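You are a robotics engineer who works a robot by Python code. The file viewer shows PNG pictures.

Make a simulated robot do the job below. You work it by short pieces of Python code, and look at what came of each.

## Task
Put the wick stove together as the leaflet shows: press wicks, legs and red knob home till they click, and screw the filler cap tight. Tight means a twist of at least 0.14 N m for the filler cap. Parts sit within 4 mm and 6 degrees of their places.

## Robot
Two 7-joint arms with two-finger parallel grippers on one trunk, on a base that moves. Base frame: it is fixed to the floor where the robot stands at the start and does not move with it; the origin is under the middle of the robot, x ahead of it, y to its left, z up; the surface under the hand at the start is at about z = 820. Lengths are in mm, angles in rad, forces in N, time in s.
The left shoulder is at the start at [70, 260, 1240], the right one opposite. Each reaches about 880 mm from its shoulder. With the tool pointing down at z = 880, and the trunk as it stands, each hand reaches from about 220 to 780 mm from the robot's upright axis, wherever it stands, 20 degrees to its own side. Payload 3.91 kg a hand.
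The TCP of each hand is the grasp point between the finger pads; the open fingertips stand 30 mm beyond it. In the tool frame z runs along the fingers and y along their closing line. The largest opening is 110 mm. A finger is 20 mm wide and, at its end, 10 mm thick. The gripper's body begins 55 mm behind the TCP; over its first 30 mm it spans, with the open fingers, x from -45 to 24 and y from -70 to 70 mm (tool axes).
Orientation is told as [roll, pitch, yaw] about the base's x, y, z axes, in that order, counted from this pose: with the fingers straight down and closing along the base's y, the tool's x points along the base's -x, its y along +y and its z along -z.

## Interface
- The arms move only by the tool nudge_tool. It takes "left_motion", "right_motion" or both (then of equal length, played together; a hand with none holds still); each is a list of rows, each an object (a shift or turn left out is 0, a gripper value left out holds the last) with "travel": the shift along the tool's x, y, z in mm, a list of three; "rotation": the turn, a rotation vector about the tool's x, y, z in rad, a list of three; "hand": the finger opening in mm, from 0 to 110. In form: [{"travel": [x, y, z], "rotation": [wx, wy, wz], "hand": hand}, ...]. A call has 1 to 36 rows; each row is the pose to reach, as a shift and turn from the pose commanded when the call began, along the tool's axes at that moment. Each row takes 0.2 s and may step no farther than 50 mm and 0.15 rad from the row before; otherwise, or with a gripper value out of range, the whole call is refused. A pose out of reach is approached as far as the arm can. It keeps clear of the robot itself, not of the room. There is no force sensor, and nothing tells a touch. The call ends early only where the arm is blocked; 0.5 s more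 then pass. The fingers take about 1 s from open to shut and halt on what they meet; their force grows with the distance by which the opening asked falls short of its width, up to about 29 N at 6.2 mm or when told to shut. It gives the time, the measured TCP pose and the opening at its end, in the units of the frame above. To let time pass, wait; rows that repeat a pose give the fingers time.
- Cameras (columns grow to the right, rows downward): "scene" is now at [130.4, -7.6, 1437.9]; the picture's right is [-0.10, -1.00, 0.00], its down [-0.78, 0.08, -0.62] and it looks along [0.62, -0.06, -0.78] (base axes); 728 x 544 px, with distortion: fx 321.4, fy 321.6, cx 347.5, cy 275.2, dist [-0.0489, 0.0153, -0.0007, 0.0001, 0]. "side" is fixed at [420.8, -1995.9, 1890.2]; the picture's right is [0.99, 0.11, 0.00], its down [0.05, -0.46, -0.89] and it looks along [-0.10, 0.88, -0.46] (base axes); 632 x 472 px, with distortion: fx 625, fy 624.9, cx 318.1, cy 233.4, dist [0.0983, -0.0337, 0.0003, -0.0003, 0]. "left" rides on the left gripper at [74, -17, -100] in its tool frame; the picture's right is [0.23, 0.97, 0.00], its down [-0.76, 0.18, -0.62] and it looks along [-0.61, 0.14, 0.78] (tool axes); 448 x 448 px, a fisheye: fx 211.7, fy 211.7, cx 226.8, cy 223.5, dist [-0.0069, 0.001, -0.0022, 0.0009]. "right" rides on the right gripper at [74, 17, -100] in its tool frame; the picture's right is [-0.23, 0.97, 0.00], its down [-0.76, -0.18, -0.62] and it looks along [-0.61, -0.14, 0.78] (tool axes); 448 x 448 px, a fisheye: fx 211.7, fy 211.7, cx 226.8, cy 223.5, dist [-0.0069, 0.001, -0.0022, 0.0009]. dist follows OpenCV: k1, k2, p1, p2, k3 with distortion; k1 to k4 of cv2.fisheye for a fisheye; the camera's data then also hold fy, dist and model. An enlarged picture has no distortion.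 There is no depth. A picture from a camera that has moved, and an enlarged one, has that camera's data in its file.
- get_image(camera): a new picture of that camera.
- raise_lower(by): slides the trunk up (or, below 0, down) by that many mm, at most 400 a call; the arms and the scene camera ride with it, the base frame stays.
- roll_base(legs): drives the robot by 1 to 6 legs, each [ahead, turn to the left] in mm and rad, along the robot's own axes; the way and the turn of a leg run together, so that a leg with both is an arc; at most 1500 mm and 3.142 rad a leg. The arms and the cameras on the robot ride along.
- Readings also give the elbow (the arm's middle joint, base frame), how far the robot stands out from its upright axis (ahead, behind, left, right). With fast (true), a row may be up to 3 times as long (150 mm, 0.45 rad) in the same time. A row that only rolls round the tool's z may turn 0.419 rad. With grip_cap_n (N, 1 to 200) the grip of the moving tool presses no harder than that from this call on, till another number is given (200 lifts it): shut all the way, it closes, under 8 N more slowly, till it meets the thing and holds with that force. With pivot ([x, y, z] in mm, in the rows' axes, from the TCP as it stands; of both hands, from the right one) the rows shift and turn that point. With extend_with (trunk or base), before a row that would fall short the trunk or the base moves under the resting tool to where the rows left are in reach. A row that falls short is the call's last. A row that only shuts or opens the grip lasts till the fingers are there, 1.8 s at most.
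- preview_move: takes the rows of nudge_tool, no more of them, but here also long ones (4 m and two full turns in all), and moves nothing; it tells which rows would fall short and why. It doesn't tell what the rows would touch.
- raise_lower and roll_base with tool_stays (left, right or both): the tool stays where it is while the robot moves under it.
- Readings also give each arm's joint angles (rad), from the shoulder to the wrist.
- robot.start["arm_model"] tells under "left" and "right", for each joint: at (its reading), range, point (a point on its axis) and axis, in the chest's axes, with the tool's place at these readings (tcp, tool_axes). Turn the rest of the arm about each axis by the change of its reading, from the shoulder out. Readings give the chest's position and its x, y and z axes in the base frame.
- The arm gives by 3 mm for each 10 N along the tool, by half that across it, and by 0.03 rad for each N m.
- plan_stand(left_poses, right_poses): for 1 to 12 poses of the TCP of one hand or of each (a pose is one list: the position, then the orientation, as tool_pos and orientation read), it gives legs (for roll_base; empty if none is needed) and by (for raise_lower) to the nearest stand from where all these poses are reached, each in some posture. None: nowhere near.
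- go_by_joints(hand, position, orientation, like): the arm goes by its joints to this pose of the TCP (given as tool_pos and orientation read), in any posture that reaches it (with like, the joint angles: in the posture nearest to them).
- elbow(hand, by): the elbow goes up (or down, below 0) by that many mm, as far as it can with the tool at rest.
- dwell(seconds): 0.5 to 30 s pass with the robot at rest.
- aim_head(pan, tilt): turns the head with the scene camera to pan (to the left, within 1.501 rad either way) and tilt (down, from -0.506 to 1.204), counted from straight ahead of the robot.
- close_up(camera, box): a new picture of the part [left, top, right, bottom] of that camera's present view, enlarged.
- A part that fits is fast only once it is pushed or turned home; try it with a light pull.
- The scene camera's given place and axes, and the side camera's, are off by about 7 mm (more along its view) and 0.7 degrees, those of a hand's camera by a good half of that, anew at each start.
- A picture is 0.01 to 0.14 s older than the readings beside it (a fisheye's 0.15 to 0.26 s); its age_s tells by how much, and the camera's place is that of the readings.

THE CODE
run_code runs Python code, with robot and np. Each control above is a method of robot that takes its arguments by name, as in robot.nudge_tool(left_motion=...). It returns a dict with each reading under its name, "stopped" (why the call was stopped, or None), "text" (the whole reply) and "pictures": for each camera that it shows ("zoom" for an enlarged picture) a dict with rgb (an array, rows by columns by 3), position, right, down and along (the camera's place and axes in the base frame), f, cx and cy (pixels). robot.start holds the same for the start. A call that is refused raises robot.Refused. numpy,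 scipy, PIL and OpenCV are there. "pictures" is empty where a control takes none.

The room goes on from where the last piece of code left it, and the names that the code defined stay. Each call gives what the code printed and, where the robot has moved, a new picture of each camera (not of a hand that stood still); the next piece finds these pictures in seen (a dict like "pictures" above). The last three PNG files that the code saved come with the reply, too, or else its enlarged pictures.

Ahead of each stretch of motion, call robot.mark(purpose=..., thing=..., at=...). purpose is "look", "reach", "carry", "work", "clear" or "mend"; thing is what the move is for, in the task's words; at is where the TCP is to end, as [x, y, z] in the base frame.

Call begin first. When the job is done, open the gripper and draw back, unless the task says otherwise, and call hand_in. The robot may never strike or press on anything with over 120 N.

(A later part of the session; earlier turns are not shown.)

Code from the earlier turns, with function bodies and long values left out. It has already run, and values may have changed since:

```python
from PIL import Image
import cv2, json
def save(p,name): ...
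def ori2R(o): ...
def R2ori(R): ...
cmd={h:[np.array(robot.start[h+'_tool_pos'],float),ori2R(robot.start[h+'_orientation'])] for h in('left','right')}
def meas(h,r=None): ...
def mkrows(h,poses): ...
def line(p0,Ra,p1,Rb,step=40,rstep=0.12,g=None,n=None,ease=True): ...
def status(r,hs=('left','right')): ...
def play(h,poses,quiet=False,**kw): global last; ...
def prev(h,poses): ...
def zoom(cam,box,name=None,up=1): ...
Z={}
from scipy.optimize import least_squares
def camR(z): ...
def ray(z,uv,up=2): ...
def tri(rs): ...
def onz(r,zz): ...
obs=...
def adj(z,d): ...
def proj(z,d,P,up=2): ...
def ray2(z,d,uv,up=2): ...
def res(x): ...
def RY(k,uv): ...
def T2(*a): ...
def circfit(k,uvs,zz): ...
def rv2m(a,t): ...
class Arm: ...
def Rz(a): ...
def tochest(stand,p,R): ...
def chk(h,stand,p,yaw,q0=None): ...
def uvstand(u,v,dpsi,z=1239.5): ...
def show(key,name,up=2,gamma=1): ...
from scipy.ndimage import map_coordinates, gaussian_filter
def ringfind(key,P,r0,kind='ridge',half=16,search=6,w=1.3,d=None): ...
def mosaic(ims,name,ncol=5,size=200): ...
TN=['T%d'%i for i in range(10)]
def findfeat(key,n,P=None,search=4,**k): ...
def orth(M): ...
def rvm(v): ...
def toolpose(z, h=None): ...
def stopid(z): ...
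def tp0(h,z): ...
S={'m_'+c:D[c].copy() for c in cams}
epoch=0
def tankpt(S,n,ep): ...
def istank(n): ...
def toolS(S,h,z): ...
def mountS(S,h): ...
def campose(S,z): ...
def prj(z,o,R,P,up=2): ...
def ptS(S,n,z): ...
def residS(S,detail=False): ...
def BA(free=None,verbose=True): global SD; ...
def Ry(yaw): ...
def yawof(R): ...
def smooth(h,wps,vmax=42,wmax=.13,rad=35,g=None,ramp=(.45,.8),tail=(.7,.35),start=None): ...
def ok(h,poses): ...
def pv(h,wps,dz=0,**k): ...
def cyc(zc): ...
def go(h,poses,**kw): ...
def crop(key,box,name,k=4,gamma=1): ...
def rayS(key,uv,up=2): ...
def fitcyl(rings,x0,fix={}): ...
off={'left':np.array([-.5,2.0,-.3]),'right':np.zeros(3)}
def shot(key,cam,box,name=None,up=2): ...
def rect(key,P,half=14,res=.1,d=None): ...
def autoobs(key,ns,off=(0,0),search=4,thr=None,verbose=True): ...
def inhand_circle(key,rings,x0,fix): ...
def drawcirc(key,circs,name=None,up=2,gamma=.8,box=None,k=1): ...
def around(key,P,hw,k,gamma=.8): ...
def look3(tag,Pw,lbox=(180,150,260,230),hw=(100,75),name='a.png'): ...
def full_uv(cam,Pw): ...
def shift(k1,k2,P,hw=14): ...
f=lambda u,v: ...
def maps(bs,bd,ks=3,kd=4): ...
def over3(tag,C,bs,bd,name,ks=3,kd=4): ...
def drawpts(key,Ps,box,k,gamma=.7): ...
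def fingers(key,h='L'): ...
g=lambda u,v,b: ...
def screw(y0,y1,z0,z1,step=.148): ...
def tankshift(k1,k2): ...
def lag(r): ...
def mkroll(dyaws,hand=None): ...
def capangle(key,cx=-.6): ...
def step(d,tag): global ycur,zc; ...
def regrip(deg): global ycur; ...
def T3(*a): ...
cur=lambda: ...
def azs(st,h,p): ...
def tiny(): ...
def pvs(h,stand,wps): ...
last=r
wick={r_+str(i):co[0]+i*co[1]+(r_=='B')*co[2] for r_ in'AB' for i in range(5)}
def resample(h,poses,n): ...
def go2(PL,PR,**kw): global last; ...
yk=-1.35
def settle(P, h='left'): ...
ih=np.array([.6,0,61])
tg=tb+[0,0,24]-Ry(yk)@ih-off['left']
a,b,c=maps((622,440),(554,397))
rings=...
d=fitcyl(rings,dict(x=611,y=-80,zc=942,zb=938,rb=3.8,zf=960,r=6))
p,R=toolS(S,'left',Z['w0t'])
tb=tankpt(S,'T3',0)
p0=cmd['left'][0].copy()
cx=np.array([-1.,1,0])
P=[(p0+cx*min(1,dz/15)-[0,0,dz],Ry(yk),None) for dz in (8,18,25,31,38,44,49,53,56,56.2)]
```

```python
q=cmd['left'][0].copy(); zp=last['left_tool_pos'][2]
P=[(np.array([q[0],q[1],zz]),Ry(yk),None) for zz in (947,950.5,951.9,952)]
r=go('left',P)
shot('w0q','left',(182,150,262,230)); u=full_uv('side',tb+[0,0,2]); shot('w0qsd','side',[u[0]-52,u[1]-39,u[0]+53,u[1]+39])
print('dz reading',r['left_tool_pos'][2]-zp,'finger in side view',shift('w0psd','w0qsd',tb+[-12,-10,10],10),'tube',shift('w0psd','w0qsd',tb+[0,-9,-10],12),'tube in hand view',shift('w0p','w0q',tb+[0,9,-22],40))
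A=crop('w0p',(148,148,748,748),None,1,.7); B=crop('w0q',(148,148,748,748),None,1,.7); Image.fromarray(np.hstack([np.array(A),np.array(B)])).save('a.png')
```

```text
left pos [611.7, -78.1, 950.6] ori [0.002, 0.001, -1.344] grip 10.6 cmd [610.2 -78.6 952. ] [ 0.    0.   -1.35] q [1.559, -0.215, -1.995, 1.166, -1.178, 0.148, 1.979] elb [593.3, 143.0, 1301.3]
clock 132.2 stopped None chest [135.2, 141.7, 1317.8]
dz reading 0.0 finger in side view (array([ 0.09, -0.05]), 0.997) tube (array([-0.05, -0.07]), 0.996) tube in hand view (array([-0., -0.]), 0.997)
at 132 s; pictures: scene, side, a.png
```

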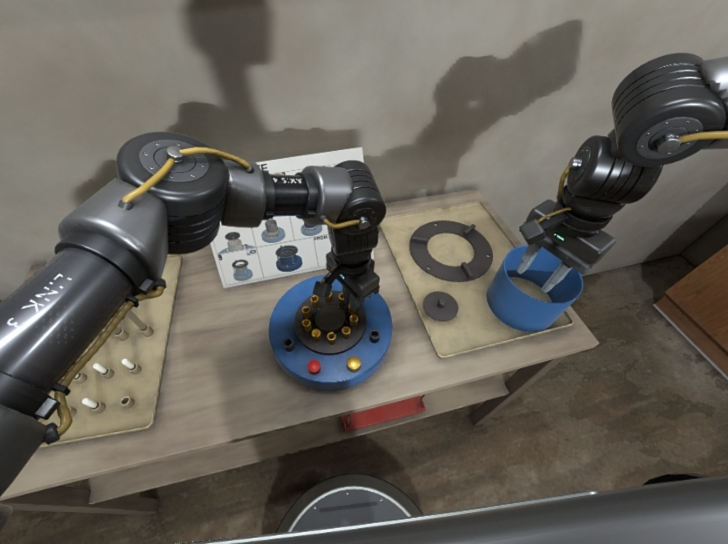

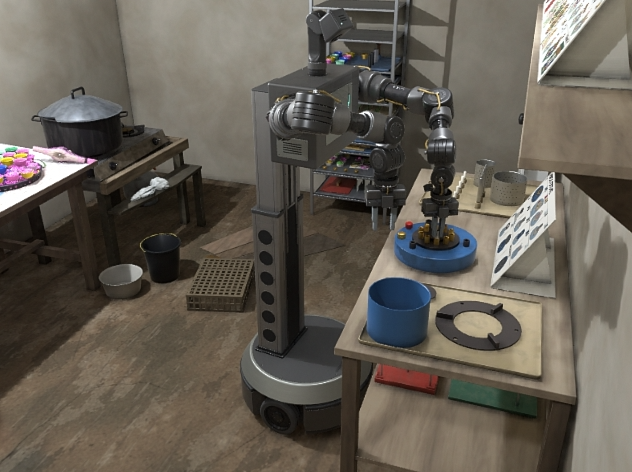

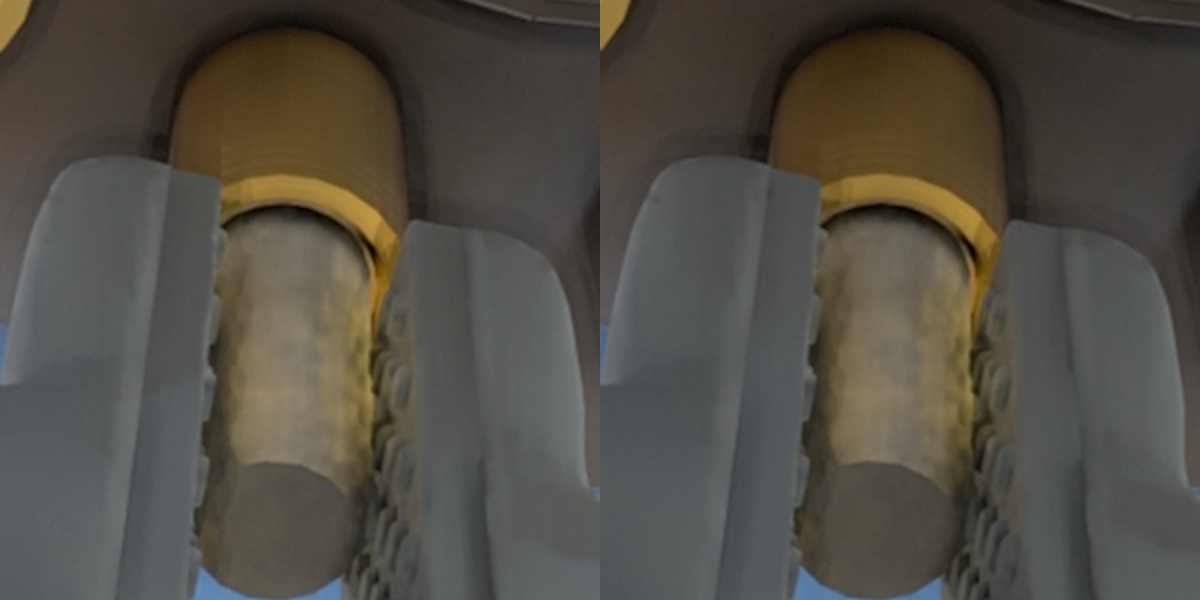

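```python
def arcscore(key,P,r0,dirw,span,w=.35):
    """edge strength on an arc of a level circle; P: (n,3) candidate centres"""
    z=Z[key]
    if '_L' not in z: z['_L']=np.log(gaussian_filter(np.asarray(z['rgb']).astype(np.float32),(.8,.8,0))+8)
    o,R=campose(S,z); th=np.arctan2(dirw[1],dirw[0])+np.radians(np.linspace(-span,span,31)); e=np.stack([np.cos(th),np.sin(th),0*th],1); out=[]
    for rr in (r0-w/2,r0+w/2):
        uv=prj(z,o,R,(P[:,None]+rr*e).reshape(-1,3),1); out.append(np.stack([map_coordinates(z['_L'][...,j],[uv[:,1],uv[:,0]],order=1,mode='nearest') for j in range(3)],1))
    return np.minimum(np.linalg.norm(out[0]-out[1],axis=1),.5).reshape(len(P),-1).mean(1)
def wick_inhand(key,zg,x0=0):
    p,R=toolS(S,'left',Z[key]); xs=np.arange(x0-2.5,x0+2.51,.05); res=[]
    for zt,r0,dirw,span in((zg-877.3,5.15,-R[:,0],75),(zg-846.8,6.0,R[:,0],50)):
        best=np.max([arcscore(key,p+np.stack([xs,0*xs+y,0*xs+zt],1)@R.T,r0,dirw,span) for y in(0,.2,.4)],0); res.append((xs[best.argmax()],best.max()))
    return res
print(wick_inhand('w0p',885.7),wick_inhand('w0t',885.7)[1],wick_inhand('w0g',885.7))
offT=np.array([1.0,-.8,.1]); offK=np.array([1.2,-.6,1.0]); log={}
def release_and_fetch(wn,tn):
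    global ihx,zg
    p0=cmd['left'][0].copy(); w=wick[wn]; tg=np.array([w[0],w[1],886])-offT
    robot.mark(purpose='clear',thing='wick',at=[p0[0],p0[1],990])
    play('left',[(p0-[0,0,1.5],Ry(yk),None),(p0-[0,0,1.5],Ry(yk),23)],quiet=True)
    robot.mark(purpose='reach',thing='wick',at=[w[0],w[1],886])
    P=smooth('left',[([p0[0],p0[1],1000],yk),([tg[0],tg[1],955],yk),(tg,yk)],rad=[24,32],g=23,vmax=46,ramp=(.4,.7),tail=(.6,.4,.18)); P.append((tg,Ry(yk),0))
    r=go('left',P,quiet=True); assert 9.5<r['left_grip_width']<12,r['left_grip_width']
    shot(wn+'g','left',(182,150,262,230)); p,R=toolS(S,'left',Z[wn+'g']); zg=(p[2]+886)/2
    m=wick_inhand(wn+'g',zg,(R.T@(w-p))[0]); ihx=float(np.clip(m[0][0],-2.5,2.5)); print(wn,'gripped',r['left_grip_width'],'off',p-tg,'in hand',np.round(m,2).tolist(),'expected',(R.T@(w-p))[:2])
    tb=tankpt(S,tn,epoch); tg2=tb+[0,0,24]-Ry(yk)@np.array([ihx,.2,zg-824.0])-offK
    robot.mark(purpose='carry',thing='wick',at=(tg2+offK-[0,0,48]).tolist())
    mid=tg2+(tg-tg2)*[1,1,0]*min(.6,230/np.linalg.norm((tg-tg2)[:2]))+[0,0,10]
    P=settle(smooth('left',[([tg[0],tg[1],962],yk),(mid,yk),(tg2,yk)],rad=[30,80],vmax=46,ramp=(.3,.6),tail=(.7,.35)))
    r=go('left',P,quiet=True); return measure_hover(wn,tn)
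def measure_hover(wn,tn):
    k=wn+'h'; shot(k,'left',(178,140,268,230)); p,R=toolS(S,'left',Z[k]); tb=tankpt(S,tn,epoch)
    Q,sc,v=findfeat(k,tn,tb,4); m=wick_inhand(k,zg,ihx); xt,xf=m[0][0],m[1][0]
    xb=xf+np.clip((xf-xt)*.5,-.6,.6) if abs(xf-xt)<1.3 else (xt+ihx)/2
    foot=p+R@np.array([xb,.2,zg-824.0]); corr=(Q-foot)[:2]
    print(wn,tn,'off',p-cmd['left'][0],'tube',(Q-tb)[:2],round(float(sc),2),'in hand',np.round(m,2).tolist(),'corr',corr,'gap',round(foot[2]-tb[2],1))
    C=[(*Q,7.7),(*(p+R@np.array([xf,.2,zg-846.8])),6),(*(p+R@np.array([xt,.2,zg-877.3])),5.15),(*(foot+[0,0,3.5]),6)]
    log[wn]=dict(tn=tn,corr=corr,foot=foot,sc=sc,img=cv2.resize(drawcirc(k,C,box=(248,100,648,860),gamma=.65),(300,570),interpolation=cv2.INTER_AREA),offz=p[2]-cmd['left'][0][2],zg=zg)
    return corr,sc
def press(wn):
    L=log[wn]; p0=cmd['left'][0].copy(); cx=np.r_[L['corr'],0]; assert np.abs(cx).max()<3.5 and L['sc']>.9
    seat=L['zg']+64.9; dzs=p0[2]+L['offz']-seat
    robot.mark(purpose='work',thing='wick',at=[p0[0]+cx[0],p0[1]+cx[1],seat])
    P=[(p0+cx*min(1,dz/15)-[0,0,dz],Ry(yk),None) for dz in (8,18,25,32,40,dzs-1,dzs+3.5,dzs+7,dzs+7.3)]
    r=go('left',P,quiet=True); z1=r['left_tool_pos'][2]; q=cmd['left'][0].copy(); assert not r['stopped']
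    shot(wn+'p','left',(182,150,262,230))
    print(wn,'pressed z',z1,'expected',round(seat,1),'overtravel',round(z1-q[2]-L['offz'],1)); assert abs(z1-seat)<2
    zn=(z1+seat)/2-.7
    r=go('left',[(np.array([q[0],q[1],zz]),Ry(yk),None) for zz in (zn-3,zn+.8,zn+2.1,zn+2.2)],quiet=True)
    shot(wn+'q','left',(182,150,262,230)); tb=tankpt(S,L['tn'],epoch); R=Ry(yk)
    s1=shift(wn+'p',wn+'q',tb+R[:,0]*9-[0,0,22],40); s2=shift(wn+'p',wn+'q',tb+[0,0,29],40)
    print(wn,'pull: dz',round(r['left_tool_pos'][2]-z1,2),'tube in hand view',s1[0],'wick top',s2[0]); assert np.abs(s1[0]).max()<.2
    L['img2']=cv2.resize(np.array(crop(wn+'q',(248,100,648,860),None,1,.65)),(300,570),interpolation=cv2.INTER_AREA)
release_and_fetch('B0','T2'); Image.fromarray(log['B0']['img']).save('a.png')
```

```text
[(np.float64(-0.15000000000000835), np.float32(0.4425353)), (np.float64(-2.0000000000000018), np.float32(0.5))] (np.float64(-1.1500000000000048), np.float32(0.48696306)) [(np.float64(-0.250000000000008), np.float32(0.49028274)), (np.float64(2.4499999999999824), np.float32(0.44132793))]
B0 gripped 10.7 off [ 0.93 -0.1   0.49] in hand [[1.35, 0.18], [1.8, 0.26]] expected [-0.7  -0.11]
B0 T2 off [ 1.57 -1.17  0.75] tube [0.98 0.02] 1.39 in hand [[0.25, 0.43], [-0.8, 0.49]] corr [-0.1   3.13] gap 23.7
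at 141 s; pictures: scene, left, side, a.png
```

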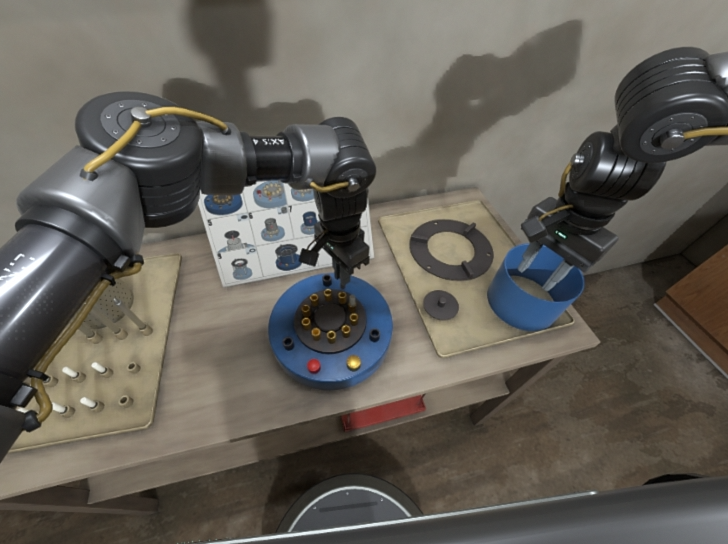

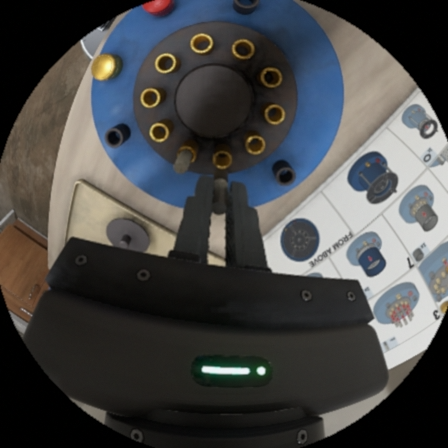

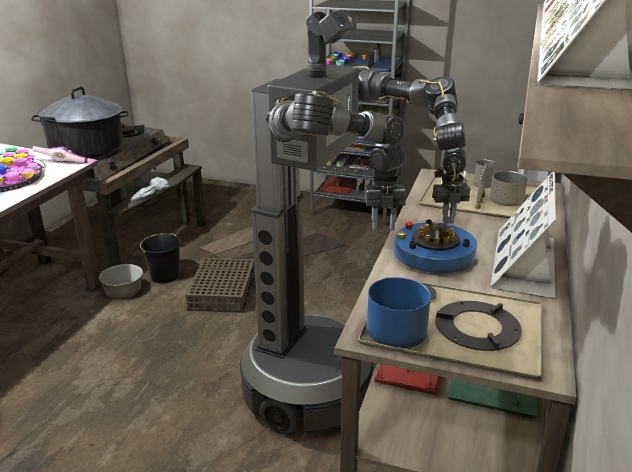

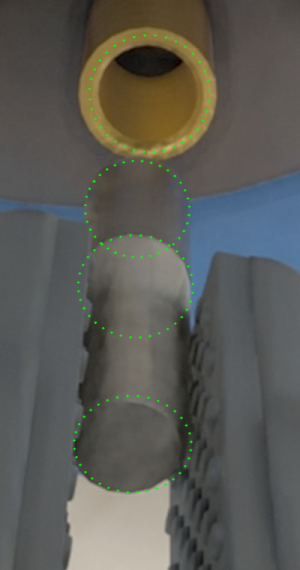

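```python
def measure_hover(wn,tn):
    k=wn+'h'; shot(k,'left',(178,140,268,230)); p,R=toolS(S,'left',Z[k]); tb=tankpt(S,tn,epoch)
    Q,sc,v=findfeat(k,tn,tb,4); m=wick_inhand(k,zg,ihx+.3); xt,xf=m[0][0]-.95,m[1][0]
    xb=xf+np.clip((xf-xt)*.4,-.4,.4) if abs(xf-xt)<1.3 else (xf+xt+ihx)/3
    foot=p+R@np.array([xb,.2,zg-824.0]); corr=(Q-foot)[:2]
    print(wn,tn,'off',p-cmd['left'][0],'tube',(Q-tb)[:2],round(float(sc),2),'in hand',np.round([xt,xf,m[0][1],m[1][1]],2),'corr',corr,'gap',round(foot[2]-tb[2],1))
    C=[(*Q,7.7),(*(p+R@np.array([xf,.2,zg-846.8])),6),(*(foot+[0,0,3.5]),6)]
    log[wn]=dict(tn=tn,corr=corr,foot=foot,sc=sc,good=abs(xf-xt)<1.3,img=cv2.resize(drawcirc(k,C,box=(248,100,648,860),gamma=.65),(300,570),interpolation=cv2.INTER_AREA),offz=p[2]-cmd['left'][0][2],zg=zg)
    return corr,sc
def release_and_fetch(wn,tn):
    global ihx,zg
    p0=cmd['left'][0].copy(); w=wick[wn]; tg=np.array([w[0],w[1],886])-offT
    robot.mark(purpose='clear',thing='wick',at=[p0[0],p0[1],990])
    play('left',[(p0-[0,0,1.5],Ry(yk),None),(p0-[0,0,1.5],Ry(yk),23)],quiet=True)
    robot.mark(purpose='reach',thing='wick',at=[w[0],w[1],886])
    P=smooth('left',[([p0[0],p0[1],1000],yk),([tg[0],tg[1],955],yk),(tg,yk)],rad=[24,32],g=23,vmax=46,ramp=(.4,.7),tail=(.6,.4,.18)); P.append((tg,Ry(yk),0))
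    r=go('left',P,quiet=True); assert 9.5<r['left_grip_width']<12,r['left_grip_width']
    shot(wn+'g','left',(182,150,262,230)); p,R=toolS(S,'left',Z[wn+'g']); zg=(p[2]+886)/2
    ihx=float((R.T@(w-p))[0]*.6-.4); print(wn,'gripped',r['left_grip_width'],'off',p-tg,'expected',(R.T@(w-p))[:2])
    tb=tankpt(S,tn,epoch); tg2=tb+[0,0,24]-Ry(yk)@np.array([ihx,.2,zg-824.0])-offK
    robot.mark(purpose='carry',thing='wick',at=(tg2+offK-[0,0,48]).tolist())
    mid=tg2+(tg-tg2)*[1,1,0]*min(.6,230/np.linalg.norm((tg-tg2)[:2]))+[0,0,10]
    P=settle(smooth('left',[([tg[0],tg[1],962],yk),(mid,yk),(tg2,yk)],rad=[30,80],vmax=46,ramp=(.3,.6),tail=(.7,.35)))
    r=go('left',P,quiet=True); return measure_hover(wn,tn)
ihx=-.7; measure_hover('B0','T2'); press('B0')
offK=np.array([.9,-.9,.9])
release_and_fetch('A1','T4'); Image.fromarray(np.hstack([log['B0']['img2'],log['A1']['img']])).save('a.png')
```

```text
B0 T2 off [ 1.57 -1.17  0.75] tube [ 0.95 -0.01] 1.39 in hand [-0.7  -0.8   0.43  0.49] corr [-0.02  2.63] gap 23.7
B0 pressed z 950.7 expected 951.1 overtravel 6.9
B0 pull: dz 0.0 tube in hand view [-0.04 -0.02] wick top [0.01 0.  ]
A1 gripped 10.7 off [0.49 1.15 0.69] expected [-2.03  0.07]
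A1 T4 off [ 1.72 -1.09 -0.2 ] tube [-0.19 -0.4 ] 1.21 in hand [-2.12 -2.17  0.39  0.43] corr [-1.03  0.27] gap 22.9
at 154 s; pictures: scene, left, side, a.png
```

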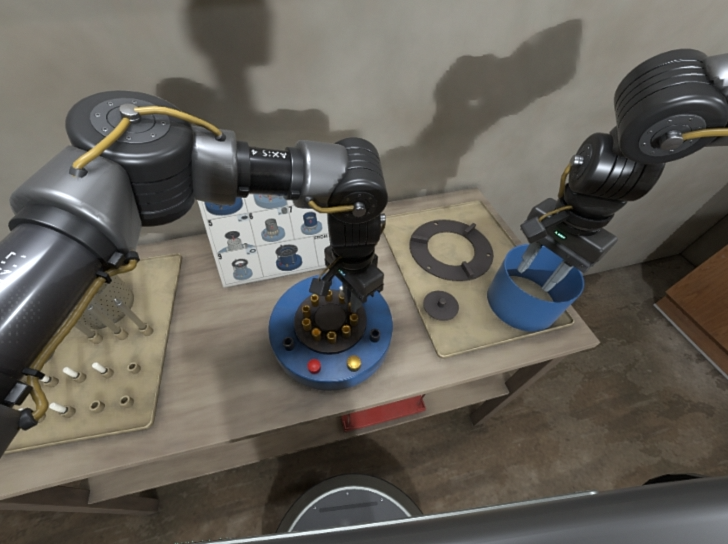

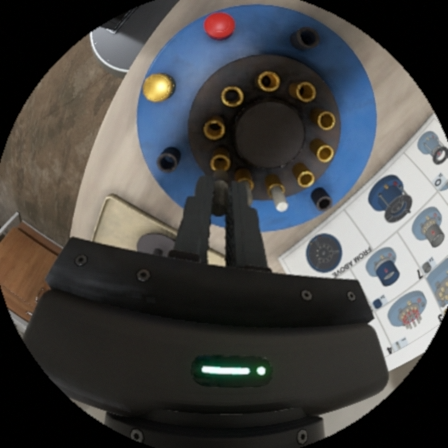

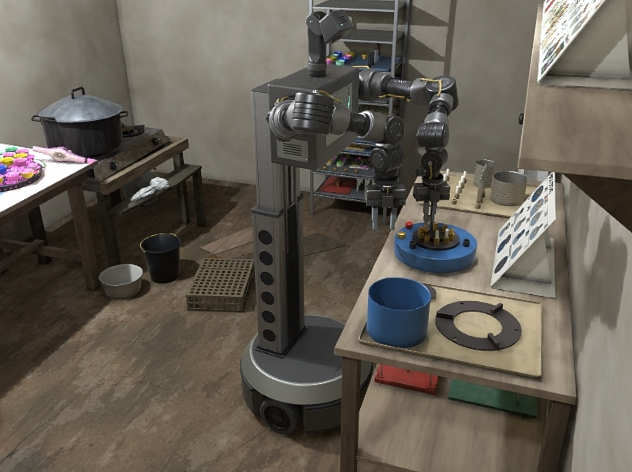

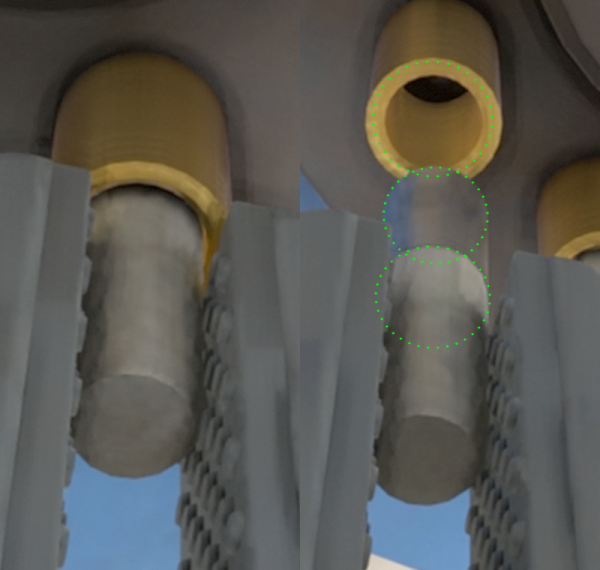

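```python
def release_and_fetch(wn,tn):
    global ihx,zg
    p0=cmd['left'][0].copy(); w=wick[wn]; tg=np.array([w[0],w[1],886])-offT
    robot.mark(purpose='clear',thing='wick',at=[p0[0],p0[1],990])
    play('left',[(p0-[0,0,1.5],Ry(yk),None),(p0-[0,0,1.5],Ry(yk),20)],quiet=True)
    robot.mark(purpose='reach',thing='wick',at=[w[0],w[1],886])
    P=smooth('left',[([p0[0],p0[1],1002],yk),([tg[0],tg[1],955],yk),(tg,yk)],rad=[24,32],g=24,vmax=46,ramp=(.4,.7),tail=(.6,.4,.18)); P=[(p,R,20 if i<3 else g) for i,(p,R,g) in enumerate(P)]; P.append((tg,Ry(yk),0))
    r=go('left',P,quiet=True); assert 9.5<r['left_grip_width']<12,r['left_grip_width']
    shot(wn+'g','left',(182,150,262,230)); p,R=toolS(S,'left',Z[wn+'g']); zg=(p[2]+886)/2
    ihx=float((R.T@(w-p))[0]*.9-.2); print(wn,'gripped',r['left_grip_width'],'off',p-tg,'expected',(R.T@(w-p))[:2])
    tb=tankpt(S,tn,epoch); tg2=tb+[0,0,24]-Ry(yk)@np.array([ihx,.2,zg-824.0])-offK
    robot.mark(purpose='carry',thing='wick',at=(tg2+offK-[0,0,48]).tolist())
    mid=tg2+(tg-tg2)*[1,1,0]*min(.6,230/np.linalg.norm((tg-tg2)[:2]))+[0,0,10]
    P=settle(smooth('left',[([tg[0],tg[1],962],yk),(mid,yk),(tg2,yk)],rad=[30,80],vmax=46,ramp=(.3,.6),tail=(.7,.35)))
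    r=go('left',P,quiet=True); return measure_hover(wn,tn)
offT=np.array([.8,0,.4]); offK=np.array([1.2,-.9,.5])
press('A1')
release_and_fetch('B1','T1'); assert log['B1']['good']; press('B1')
release_and_fetch('A2','T5')
Image.fromarray(np.hstack([log['A1']['img2'],log['B1']['img'],log['B1']['img2'],log['A2']['img']])).save('a.png')
```

```text
A1 pressed z 949.9 expected 951.2 overtravel 6.0
A1 pull: dz 2.4 tube in hand view [0.04 0.29] wick top [ 0.01 -0.01]
Traceback (most recent call last):
  File "code72", line 18, in <module>
    press('A1')
    ~~~~~^^^^^^
  File "code70", line 53, in press
    print(wn,'pull: dz',round(r['left_tool_pos'][2]-z1,2),'tube in hand view',s1[0],'wick top',s2[0]); assert np.abs(s1[0]).max()<.2
                                                                                                              ^^^^^^^^^^^^^^^^^^^^^^
AssertionError
at 157 s; pictures: scene, left, side, 489_zoom.png, 492_zoom.png
```

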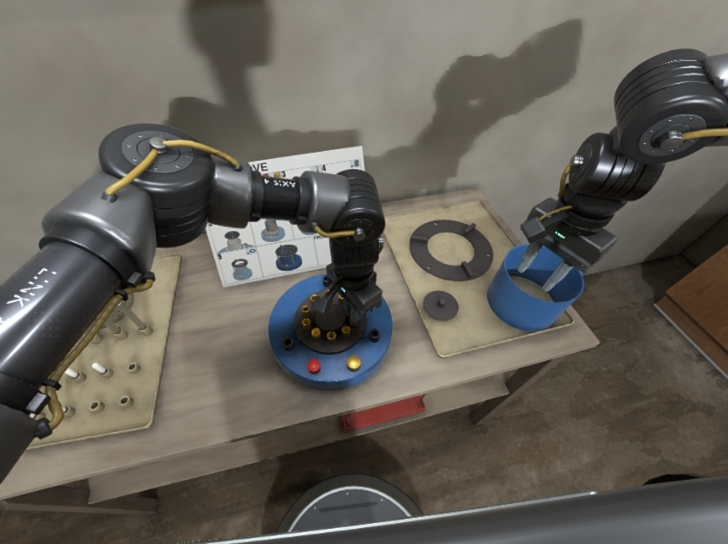

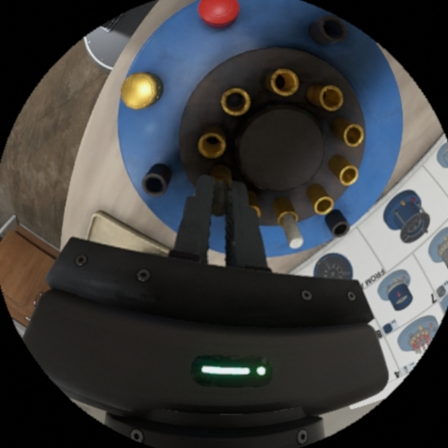

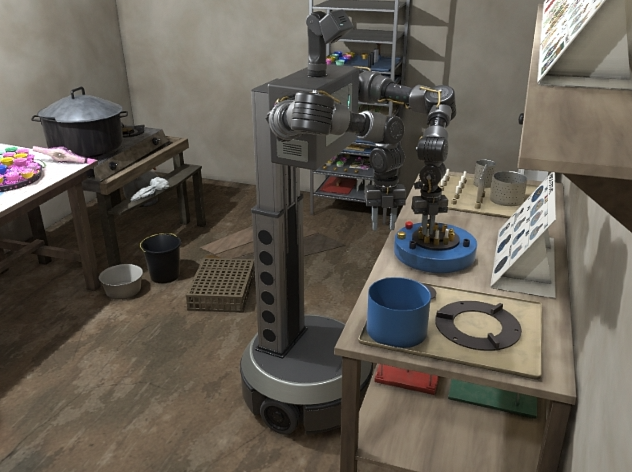

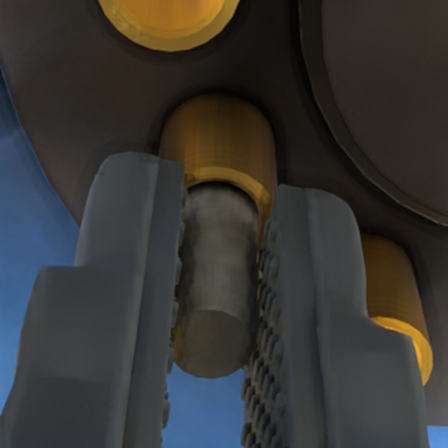

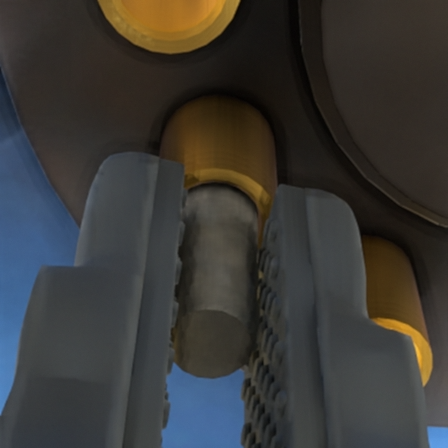

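```python
def relmotion(k1,k2,Pw,hw=22):
    z=Z[k1]; p,R=toolS(S,z['cam'],z); o,Q=mountS(S,z['cam']); a,b=[np.asarray(Z[k]['rgb']).astype(np.float32).mean(2) for k in(k1,k2)]
    o1,R1=campose(S,z); du=[];ok=[]
    for P in Pw:
        u=np.round(prj(z,o1,R1,P,1)[0]).astype(int)
        if u.min()<hw+4 or u.max()>448-hw-4: continue
        t=a[u[1]-hw:u[1]+hw,u[0]-hw:u[0]+hw]; W=np.array([[1,0,u[0]-hw],[0,1,u[1]-hw]],np.float32)
        try: cc,W=cv2.findTransformECC(t,b,W,cv2.MOTION_TRANSLATION,(3,100,1e-5),None,3)
        except cv2.error: continue
        du.append(W[:,2]-(u-hw)); ok.append(P)
    return np.array(ok),np.array(du)
def homog(k1,k2):
    # dense fit of the hand's motion between two pictures, from the tank seen outside the fingers
    z=Z[k1]; a,b=[cv2.GaussianBlur(np.asarray(Z[k]['rgb']).astype(np.float32),(0,0),1.2) for k in(k1,k2)]
    p,R=toolS(S,'left',z); o,Q=mountS(S,'left'); c=S['tank%d'%epoch]; d=S['tankdim']; pts3=[]
    th=np.linspace(0,2*np.pi,120,endpoint=False)
    for n in TN:
        t=tankpt(S,n,epoch)
        for rr,zz in((9,t[2]-.6),(6.4,t[2]-.6),(9,888.7)): pts3.append(np.stack([t[0]+rr*np.cos(th),t[1]+rr*np.sin(th),0*th+zz],1))
    th=np.linspace(0,2*np.pi,500)
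    for rr,zz in((34,897),(37,894),(78,888)): pts3.append(np.stack([c[0]+rr*np.cos(th),c[1]+rr*np.sin(th),0*th+zz],1))
    pts3=np.vstack(pts3); pts3=np.vstack([pts3+[dx,dy,0] for dx,dy in((0,0),(.3,.3),(-.3,-.3),(.3,-.3),(-.3,.3))])
    u1=prj(z,p+R@o,R@Q,pts3,1); m=(u1>6).all(1)&(u1<441).all(1)&((u1[:,1]<145)|(u1[:,0]>372)&(u1[:,1]<310))
    pts3=pts3[m];u1=u1[m]; sm=lambda im,u:np.stack([map_coordinates(im[...,j],[u[:,1],u[:,0]],order=1) for j in range(3)],1).ravel(); A=sm(a,u1)
    def f(x):
        R2=rvm(x[3:]/100)@R; return np.r_[sm(b,prj(Z[k2],p+x[:3]+R2@o,R2@Q,pts3,1))-A,x*.5]
    s=least_squares(f,np.zeros(6),diff_step=None,x_scale=1,loss='soft_l1',f_scale=3,jac=lambda x:np.stack([(f(x+e*.02)-f(x-e*.02))/.04 for e in np.eye(6)],1))
    return s.x[:3],s.x[3:]*10,m.sum()
print('A1',homog('A1p','A1q')); print('B0',homog('B0p','B0q')); print('A0',homog('w0p','w0q'))
print(Z['A1p']['read']['left_tool_pos'],Z['A1p']['read']['left_orientation'],Z['A1q']['read']['left_tool_pos'],Z['A1q']['read']['left_orientation'],cmd['left'][0],Z['A1p']['position'],Z['A1q']['position'])
tb=tankpt(S,'T4',0); look3('A1c',tb+[0,0,12],lbox=(182,150,262,230))
```

```text
A1 (array([-0.19,  0.67,  0.97]), array([-1.44,  2.57, -1.79]), np.int64(1817))
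B0 (array([-0.05,  0.02,  0.04]), array([-0.34, -1.7 , -0.83]), np.int64(2216))
A0 (array([ 0.04, -0.01, -0.09]), array([-2.63, -0.82, -0.22]), np.int64(2719))
[580.4, -67.2, 949.9] [0.003, 0.0, -1.342] [579.9, -66.6, 952.3] [0.001, 0.0, -1.344] [578.03 -66.52 952.05] [ 546.8   -0.4 1050.9] [ 547.2    0.7 1051.3]
A1cs box (np.int64(622), np.int64(440), np.int64(822), np.int64(640)) k 3
A1csd box (np.int64(554), np.int64(397), np.int64(704), np.int64(547)) k 4
at 157 s; pictures: a.png
```

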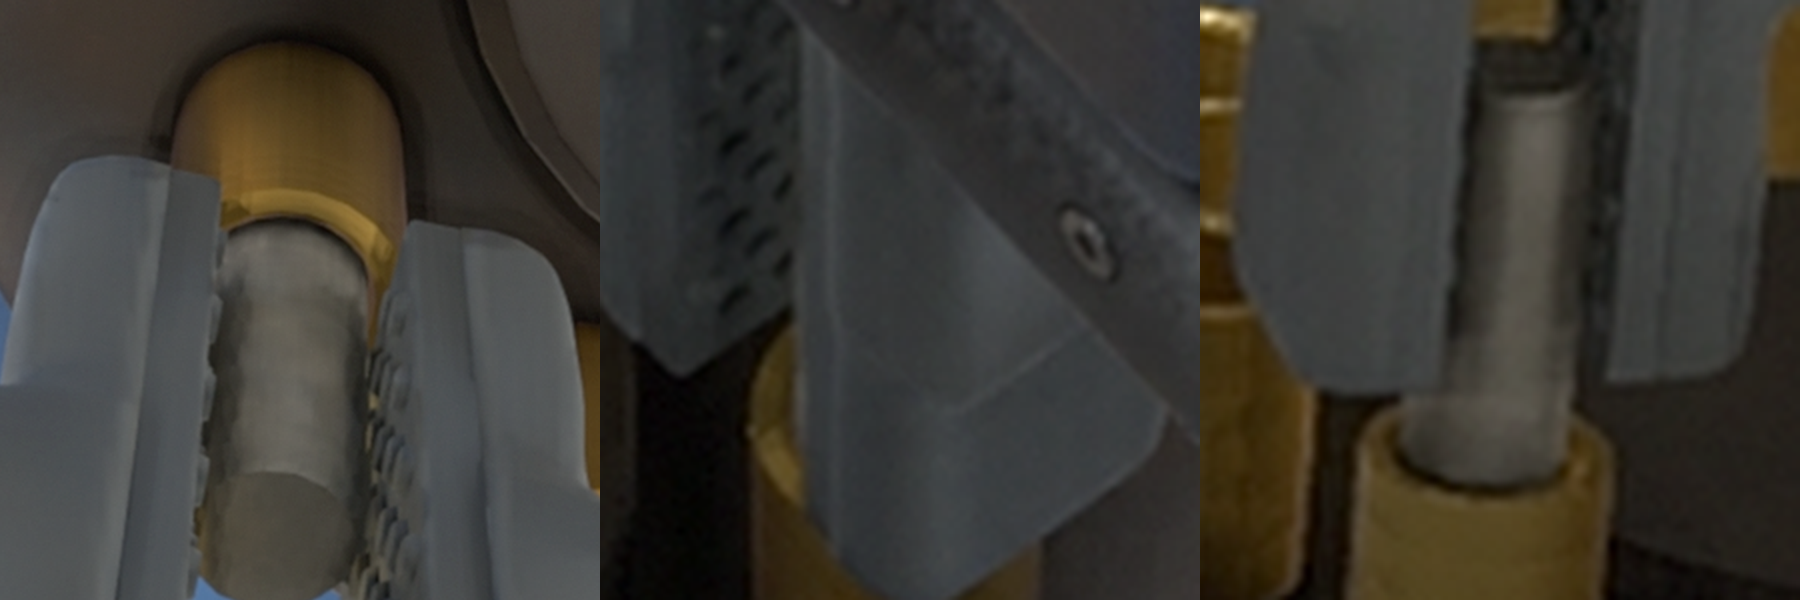

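```python
q=cmd['left'][0].copy()
robot.mark(purpose='mend',thing='wick',at=[q[0],q[1],982])
r=go('left',[(q+[0,0,dz],Ry(yk),None) for dz in (1.2,2.4,2.5)])
shot('A1r','left',(182,150,262,230)); print(homog('A1q','A1r'))
look3('A1d',tb+[0,0,12],lbox=(182,150,262,230))
print('side: finger',shift('A1csd','A1dsd',tb+[-12,-10,10],10),'tube',shift('A1csd','A1dsd',tb+[0,-9,-10],12))
```

```text
left pos [579.6, -67.0, 955.1] ori [0.003, 0.001, -1.344] grip 10.6 cmd [578.  -66.5 954.5] [ 0.    0.   -1.35] q [1.581, -0.182, -1.972, 1.356, -1.18, 0.094, 2.119] elb [601.9, 150.3, 1305.8]
clock 157.5 stopped None chest [136.2, 140.5, 1315.8]
(array([-0.29, -0.02,  1.91]), array([-2.03, -1.86,  1.23]), np.int64(1853))
A1ds box (np.int64(622), np.int64(441), np.int64(822), np.int64(641)) k 3
A1dsd box (np.int64(554), np.int64(397), np.int64(704), np.int64(547)) k 4
side: finger (array([ 0.04, -0.65]), 0.956) tube (array([ 0.04, -0.  ]), 0.995)
at 157 s; pictures: scene, side, a.png
```

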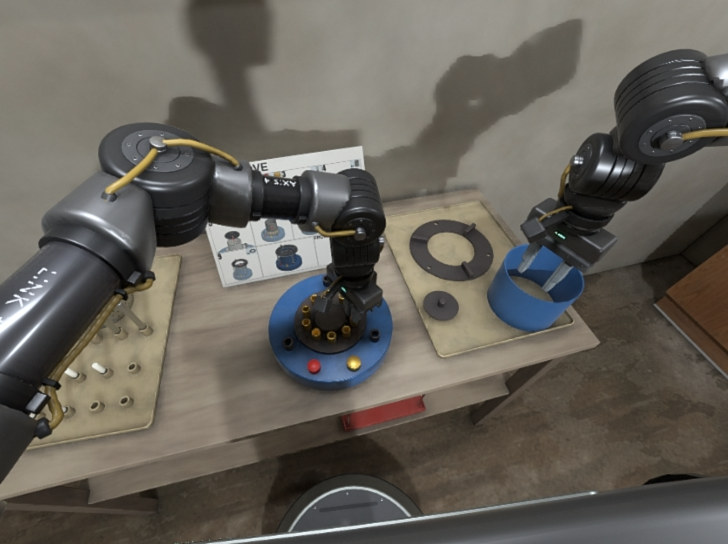

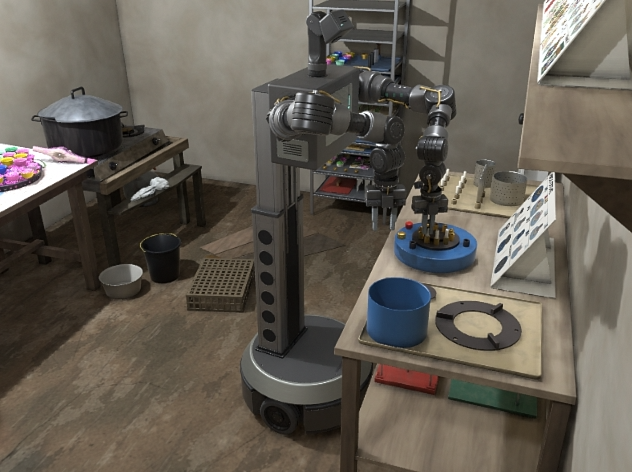

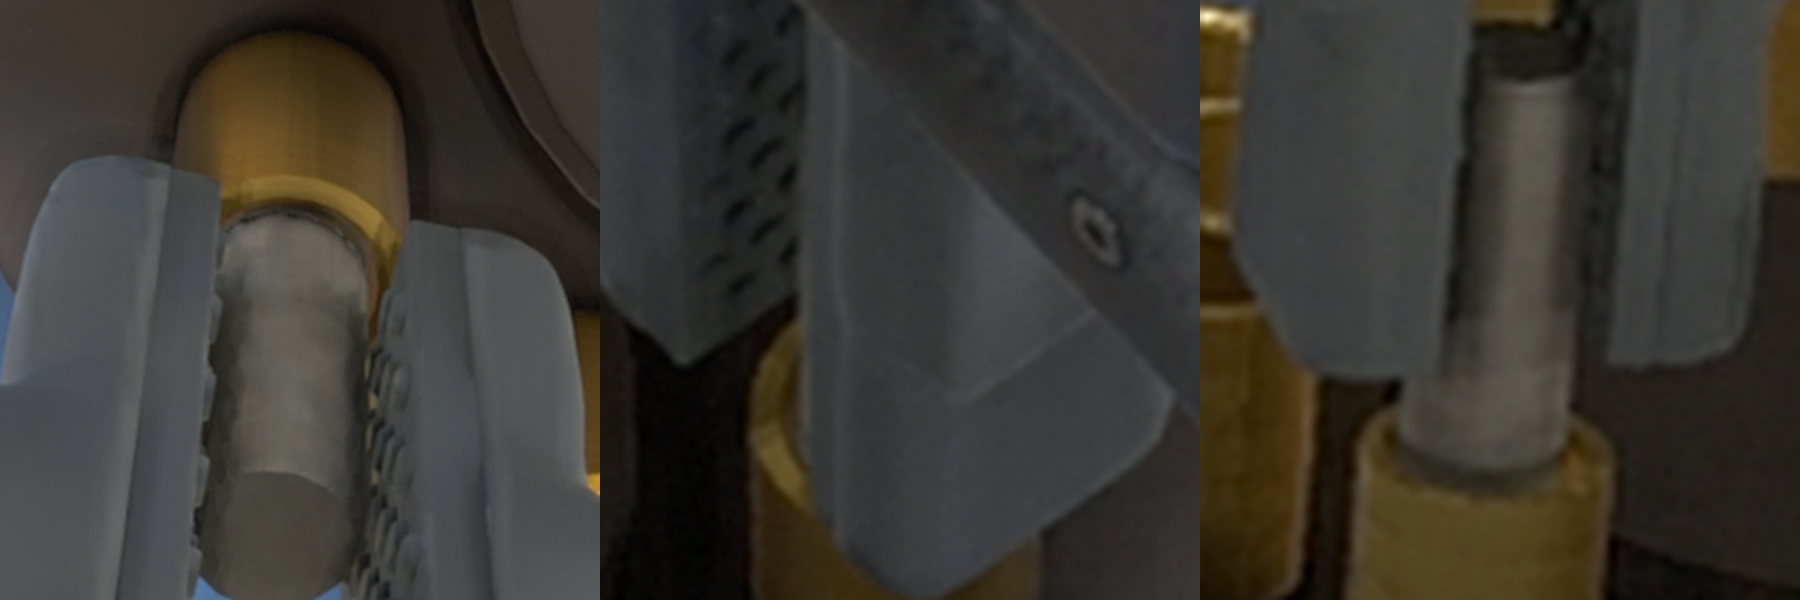

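```python
q=cmd['left'][0].copy(); xy=q[:2]
robot.mark(purpose='mend',thing='wick',at=[q[0],q[1],951])
zs=(961,970,977,980,977,971,964,957,951,946,942,941.2)
r=go('left',[(np.r_[xy,zz],Ry(yk),None) for zz in zs])
def pulltest(tag,zn,tb,amt=2.2):
    q=cmd['left'][0].copy(); z1=last['left_tool_pos'][2]
    shot(tag+'p','left',(182,150,262,230)); u=full_uv('side',tb+[0,0,12]); bx=[u[0]-52,u[1]-39,u[0]+53,u[1]+39]; shot(tag+'psd','side',bx)
    r=go('left',[(np.array([q[0],q[1],zz]),Ry(yk),None) for zz in (zn-3,zn+1,zn+amt-.1,zn+amt)],quiet=True)
    shot(tag+'q','left',(182,150,262,230)); shot(tag+'qsd','side',bx)
    d,w,n=homog(tag+'p',tag+'q'); s1=shift(tag+'psd',tag+'qsd',tb+[-14,-10,8],12)[0]
    print(tag,'pull: reading dz',round(r['left_tool_pos'][2]-z1,2),'hand moved',d,'side view',s1)
    return abs(d[2])<.35 and abs(s1[1])<.3
print(pulltest('A1b',950.3,tb))
Image.fromarray(np.hstack([np.array(around('A1bqsd',tb+[0,0,12],75,3)),np.array(crop('A1bq',(230,250,680,700),None,1,.7))])).save('a.png')
```

```text
left pos [580.1, -67.0, 950.1] ori [0.003, 0.0, -1.342] grip 10.6 cmd [578.  -66.5 941.2] [ 0.    0.   -1.35] q [1.566, -0.183, -1.967, 1.333, -1.185, 0.086, 2.1] elb [601.4, 153.2, 1302.0]
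clock 159.9 stopped None chest [133.3, 142.2, 1315.9]
A1b pull: reading dz 0.0 hand moved [0.18 0.48 0.81] side view [ 0.01 -0.02]
False
A1bqsd box (np.int64(554), np.int64(397), np.int64(704), np.int64(547)) k 3
at 161 s; pictures: scene, left, side, a.png
```

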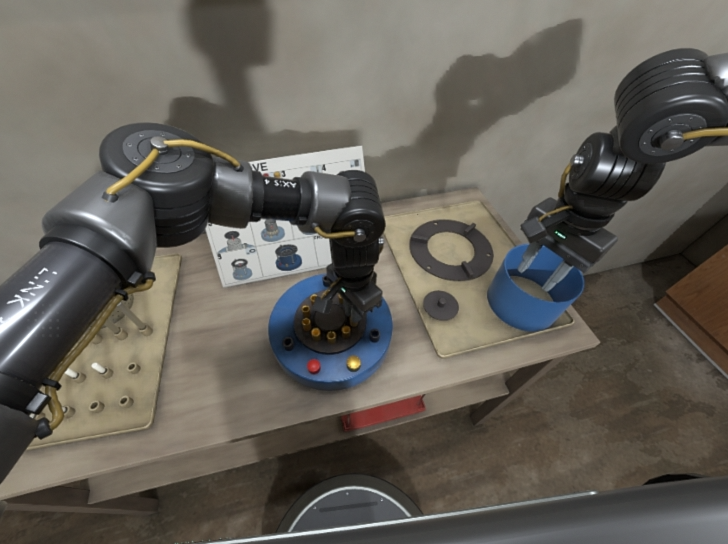

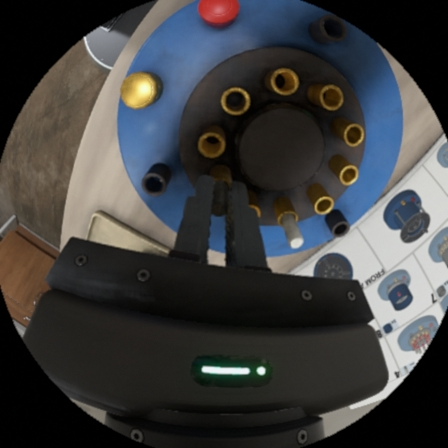

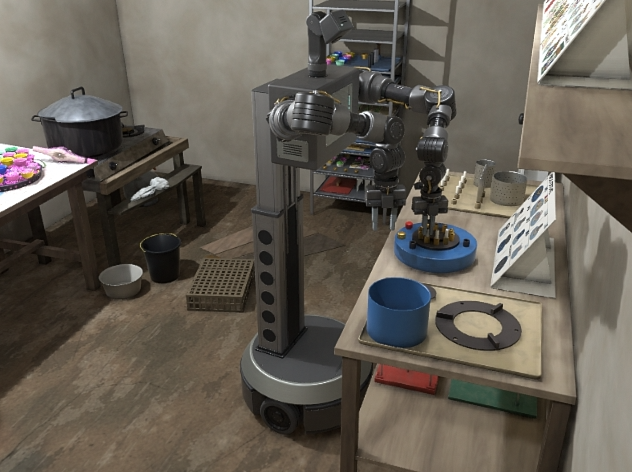

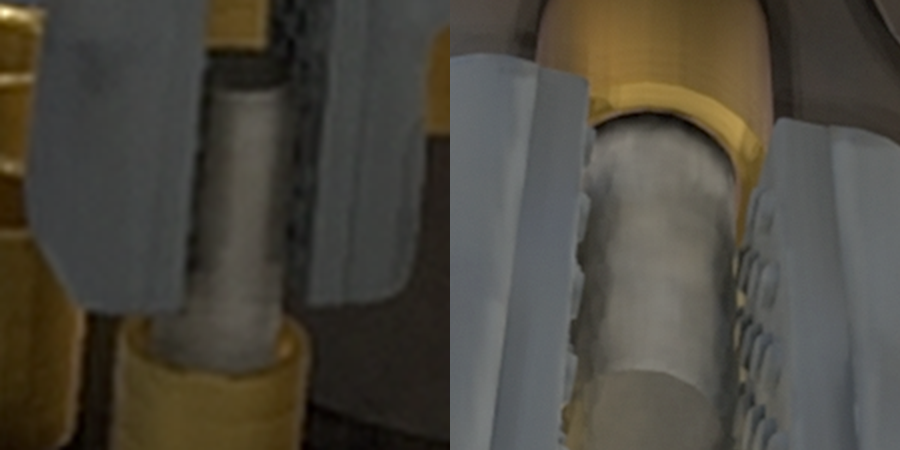

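```python
a_,b_=[np.asarray(Z[k]['rgb']).astype(np.float32) for k in('A1bp','A1bq')]
print(a_.mean((0,1)),b_.mean((0,1)))
print(shift('A1bp','A1bq',tb+Ry(yk)[:,0]*9-[0,0,22],40),shift('A1bp','A1bq',tb+[0,0,29],40),shift('A1bp','A1bq',tankpt(S,'T5',0)-Ry(yk)[:,0]*7,18))
Image.fromarray(np.hstack([np.clip(a_*1.5,0,255),np.clip(b_*1.5,0,255),np.clip(128+4*(b_-a_),0,255)]).astype(np.uint8)).save('a.png')
print(Z['A1bp']['read']['left_tool_pos'],Z['A1bp']['read']['left_orientation'],last['left_tool_pos'],last['left_orientation'],cmd['left'][0])
```

```text
[56.44 55.53 53.13] [60.62 59.66 57.14]
(array([-0.04,  0.03]), 0.994) (array([-0.,  0.]), 0.999) (array([-0.06, -0.03]), 0.996)
[580.1, -67.0, 950.1] [0.003, 0.0, -1.342] [580.2, -67.0, 950.1] [0.001, 0.0, -1.344] [578.03 -66.52 952.5 ]
at 161 s; pictures: a.png
```

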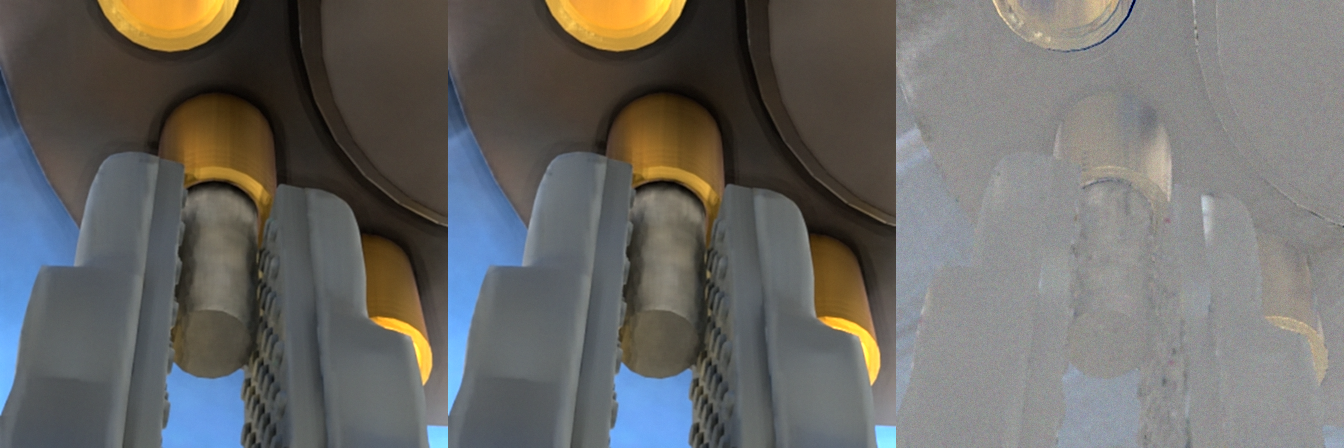

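```python
def pulltest(tag,zn,tb,amt=2.2):
    q=cmd['left'][0].copy(); z1=last['left_tool_pos'][2]; R=cmd['left'][1]
    shot(tag+'p','left',(182,150,262,230)); u=full_uv('side',tb+[0,0,12]); bx=[u[0]-52,u[1]-39,u[0]+53,u[1]+39]; shot(tag+'psd','side',bx)
    r=go('left',[(np.array([q[0],q[1],zz]),R,None) for zz in (zn-3.5,zn+1,zn+amt-.1,zn+amt)],quiet=True)
    shot(tag+'q','left',(182,150,262,230)); shot(tag+'qsd','side',bx)
    s0=shift(tag+'p',tag+'q',tb+R[:,0]*9-[0,0,22],40)[0]; s1=shift(tag+'psd',tag+'qsd',tb+[-14,-10,8],12)[0]; dz=r['left_tool_pos'][2]-z1
    print(tag,'pull to',round(zn+amt,1),': reading dz',round(dz,2),'hand view',s0,'side view',s1)
    return np.abs(s0).max()<.15 and abs(s1[1])<.25 and abs(dz)<.35
def press(wn):
    L=log[wn]; p0=cmd['left'][0].copy(); cx=np.r_[L['corr'],0]; assert np.abs(cx).max()<3.5 and L['sc']>.9
    seat=L['zg']+64.5; oz=(L['offz']+.6)/2; dzs=p0[2]+oz-seat; tb=tankpt(S,L['tn'],epoch)
    robot.mark(purpose='work',thing='wick',at=[p0[0]+cx[0],p0[1]+cx[1],seat])
    P=[(p0+cx*min(1,dz/15)-[0,0,dz],Ry(yk),None) for dz in (8,18,25,32,40,dzs-1,dzs+4.5,dzs+8.6,dzs+9)]
    r=go('left',P,quiet=True); z1=r['left_tool_pos'][2]; q=cmd['left'][0].copy(); assert not r['stopped']
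    print(wn,'pressed z',z1,'expected',round(seat,1),'overtravel',round(z1-q[2]-oz,1)); assert abs(z1-seat)<2.2
    held=pulltest(wn,(z1+seat)/2-oz,tb)
    L['img2']=cv2.resize(np.array(crop(wn+'q',(248,100,648,860),None,1,.65)),(300,570),interpolation=cv2.INTER_AREA)
    if not held: Image.fromarray(L['img2']).save('a.png'); raise RuntimeError('pull test of '+wn)
release_and_fetch('B1','T1'); assert log['B1']['good']; press('B1')
release_and_fetch('A2','T5'); assert log['A2']['good']; press('A2')
Image.fromarray(np.hstack([log[w][k] for w in('B1','A2') for k in('img','img2')])).save('a.png')
```

```text
B1 gripped 10.6 off [1.18 0.81 1.83] expected [-0.69 -0.59]
B1 T1 off [1.63 0.33 0.99] tube [0.92 0.05] 1.15 in hand [-1.22 -1.17  0.44  0.48] corr [ 0.27 -0.88] gap 24.5
B1 pressed z 951.2 expected 951.2 overtravel 9.0
B1 pull to 952.6 : reading dz 0.0 hand view [-0.08 -0.05] side view [0.   0.04]
A2 gripped 10.3 off [0.2  0.9  1.25] expected [-1.    0.33]
A2 T5 off [ 2.2  -1.39  0.79] tube [ 0.29 -0.1 ] 1.02 in hand [-1.   -0.9   0.36  0.43] corr [-0.9   0.22] gap 24.3
A2 pressed z 950.7 expected 950.9 overtravel 8.8
A2 pull to 952.3 : reading dz 0.8 hand view [-0.12  0.02] side view [ 0.11 -0.04]
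Traceback (most recent call last):
  File "code77", line 21, in <module>
    release_and_fetch('A2','T5'); assert log['A2']['good']; press('A2')
                                                            ~~~~~^^^^^^
  File "code77", line 19, in press
    if not held: Image.fromarray(L['img2']).save('a.png'); raise RuntimeError('pull test of '+wn)
                                                           ^^^^^^^^^^^^^^^^^^^^^^^^^^^^^^^^^^^^^^
RuntimeError: pull test of A2
at 185 s; pictures: scene, left, side, a.png
```

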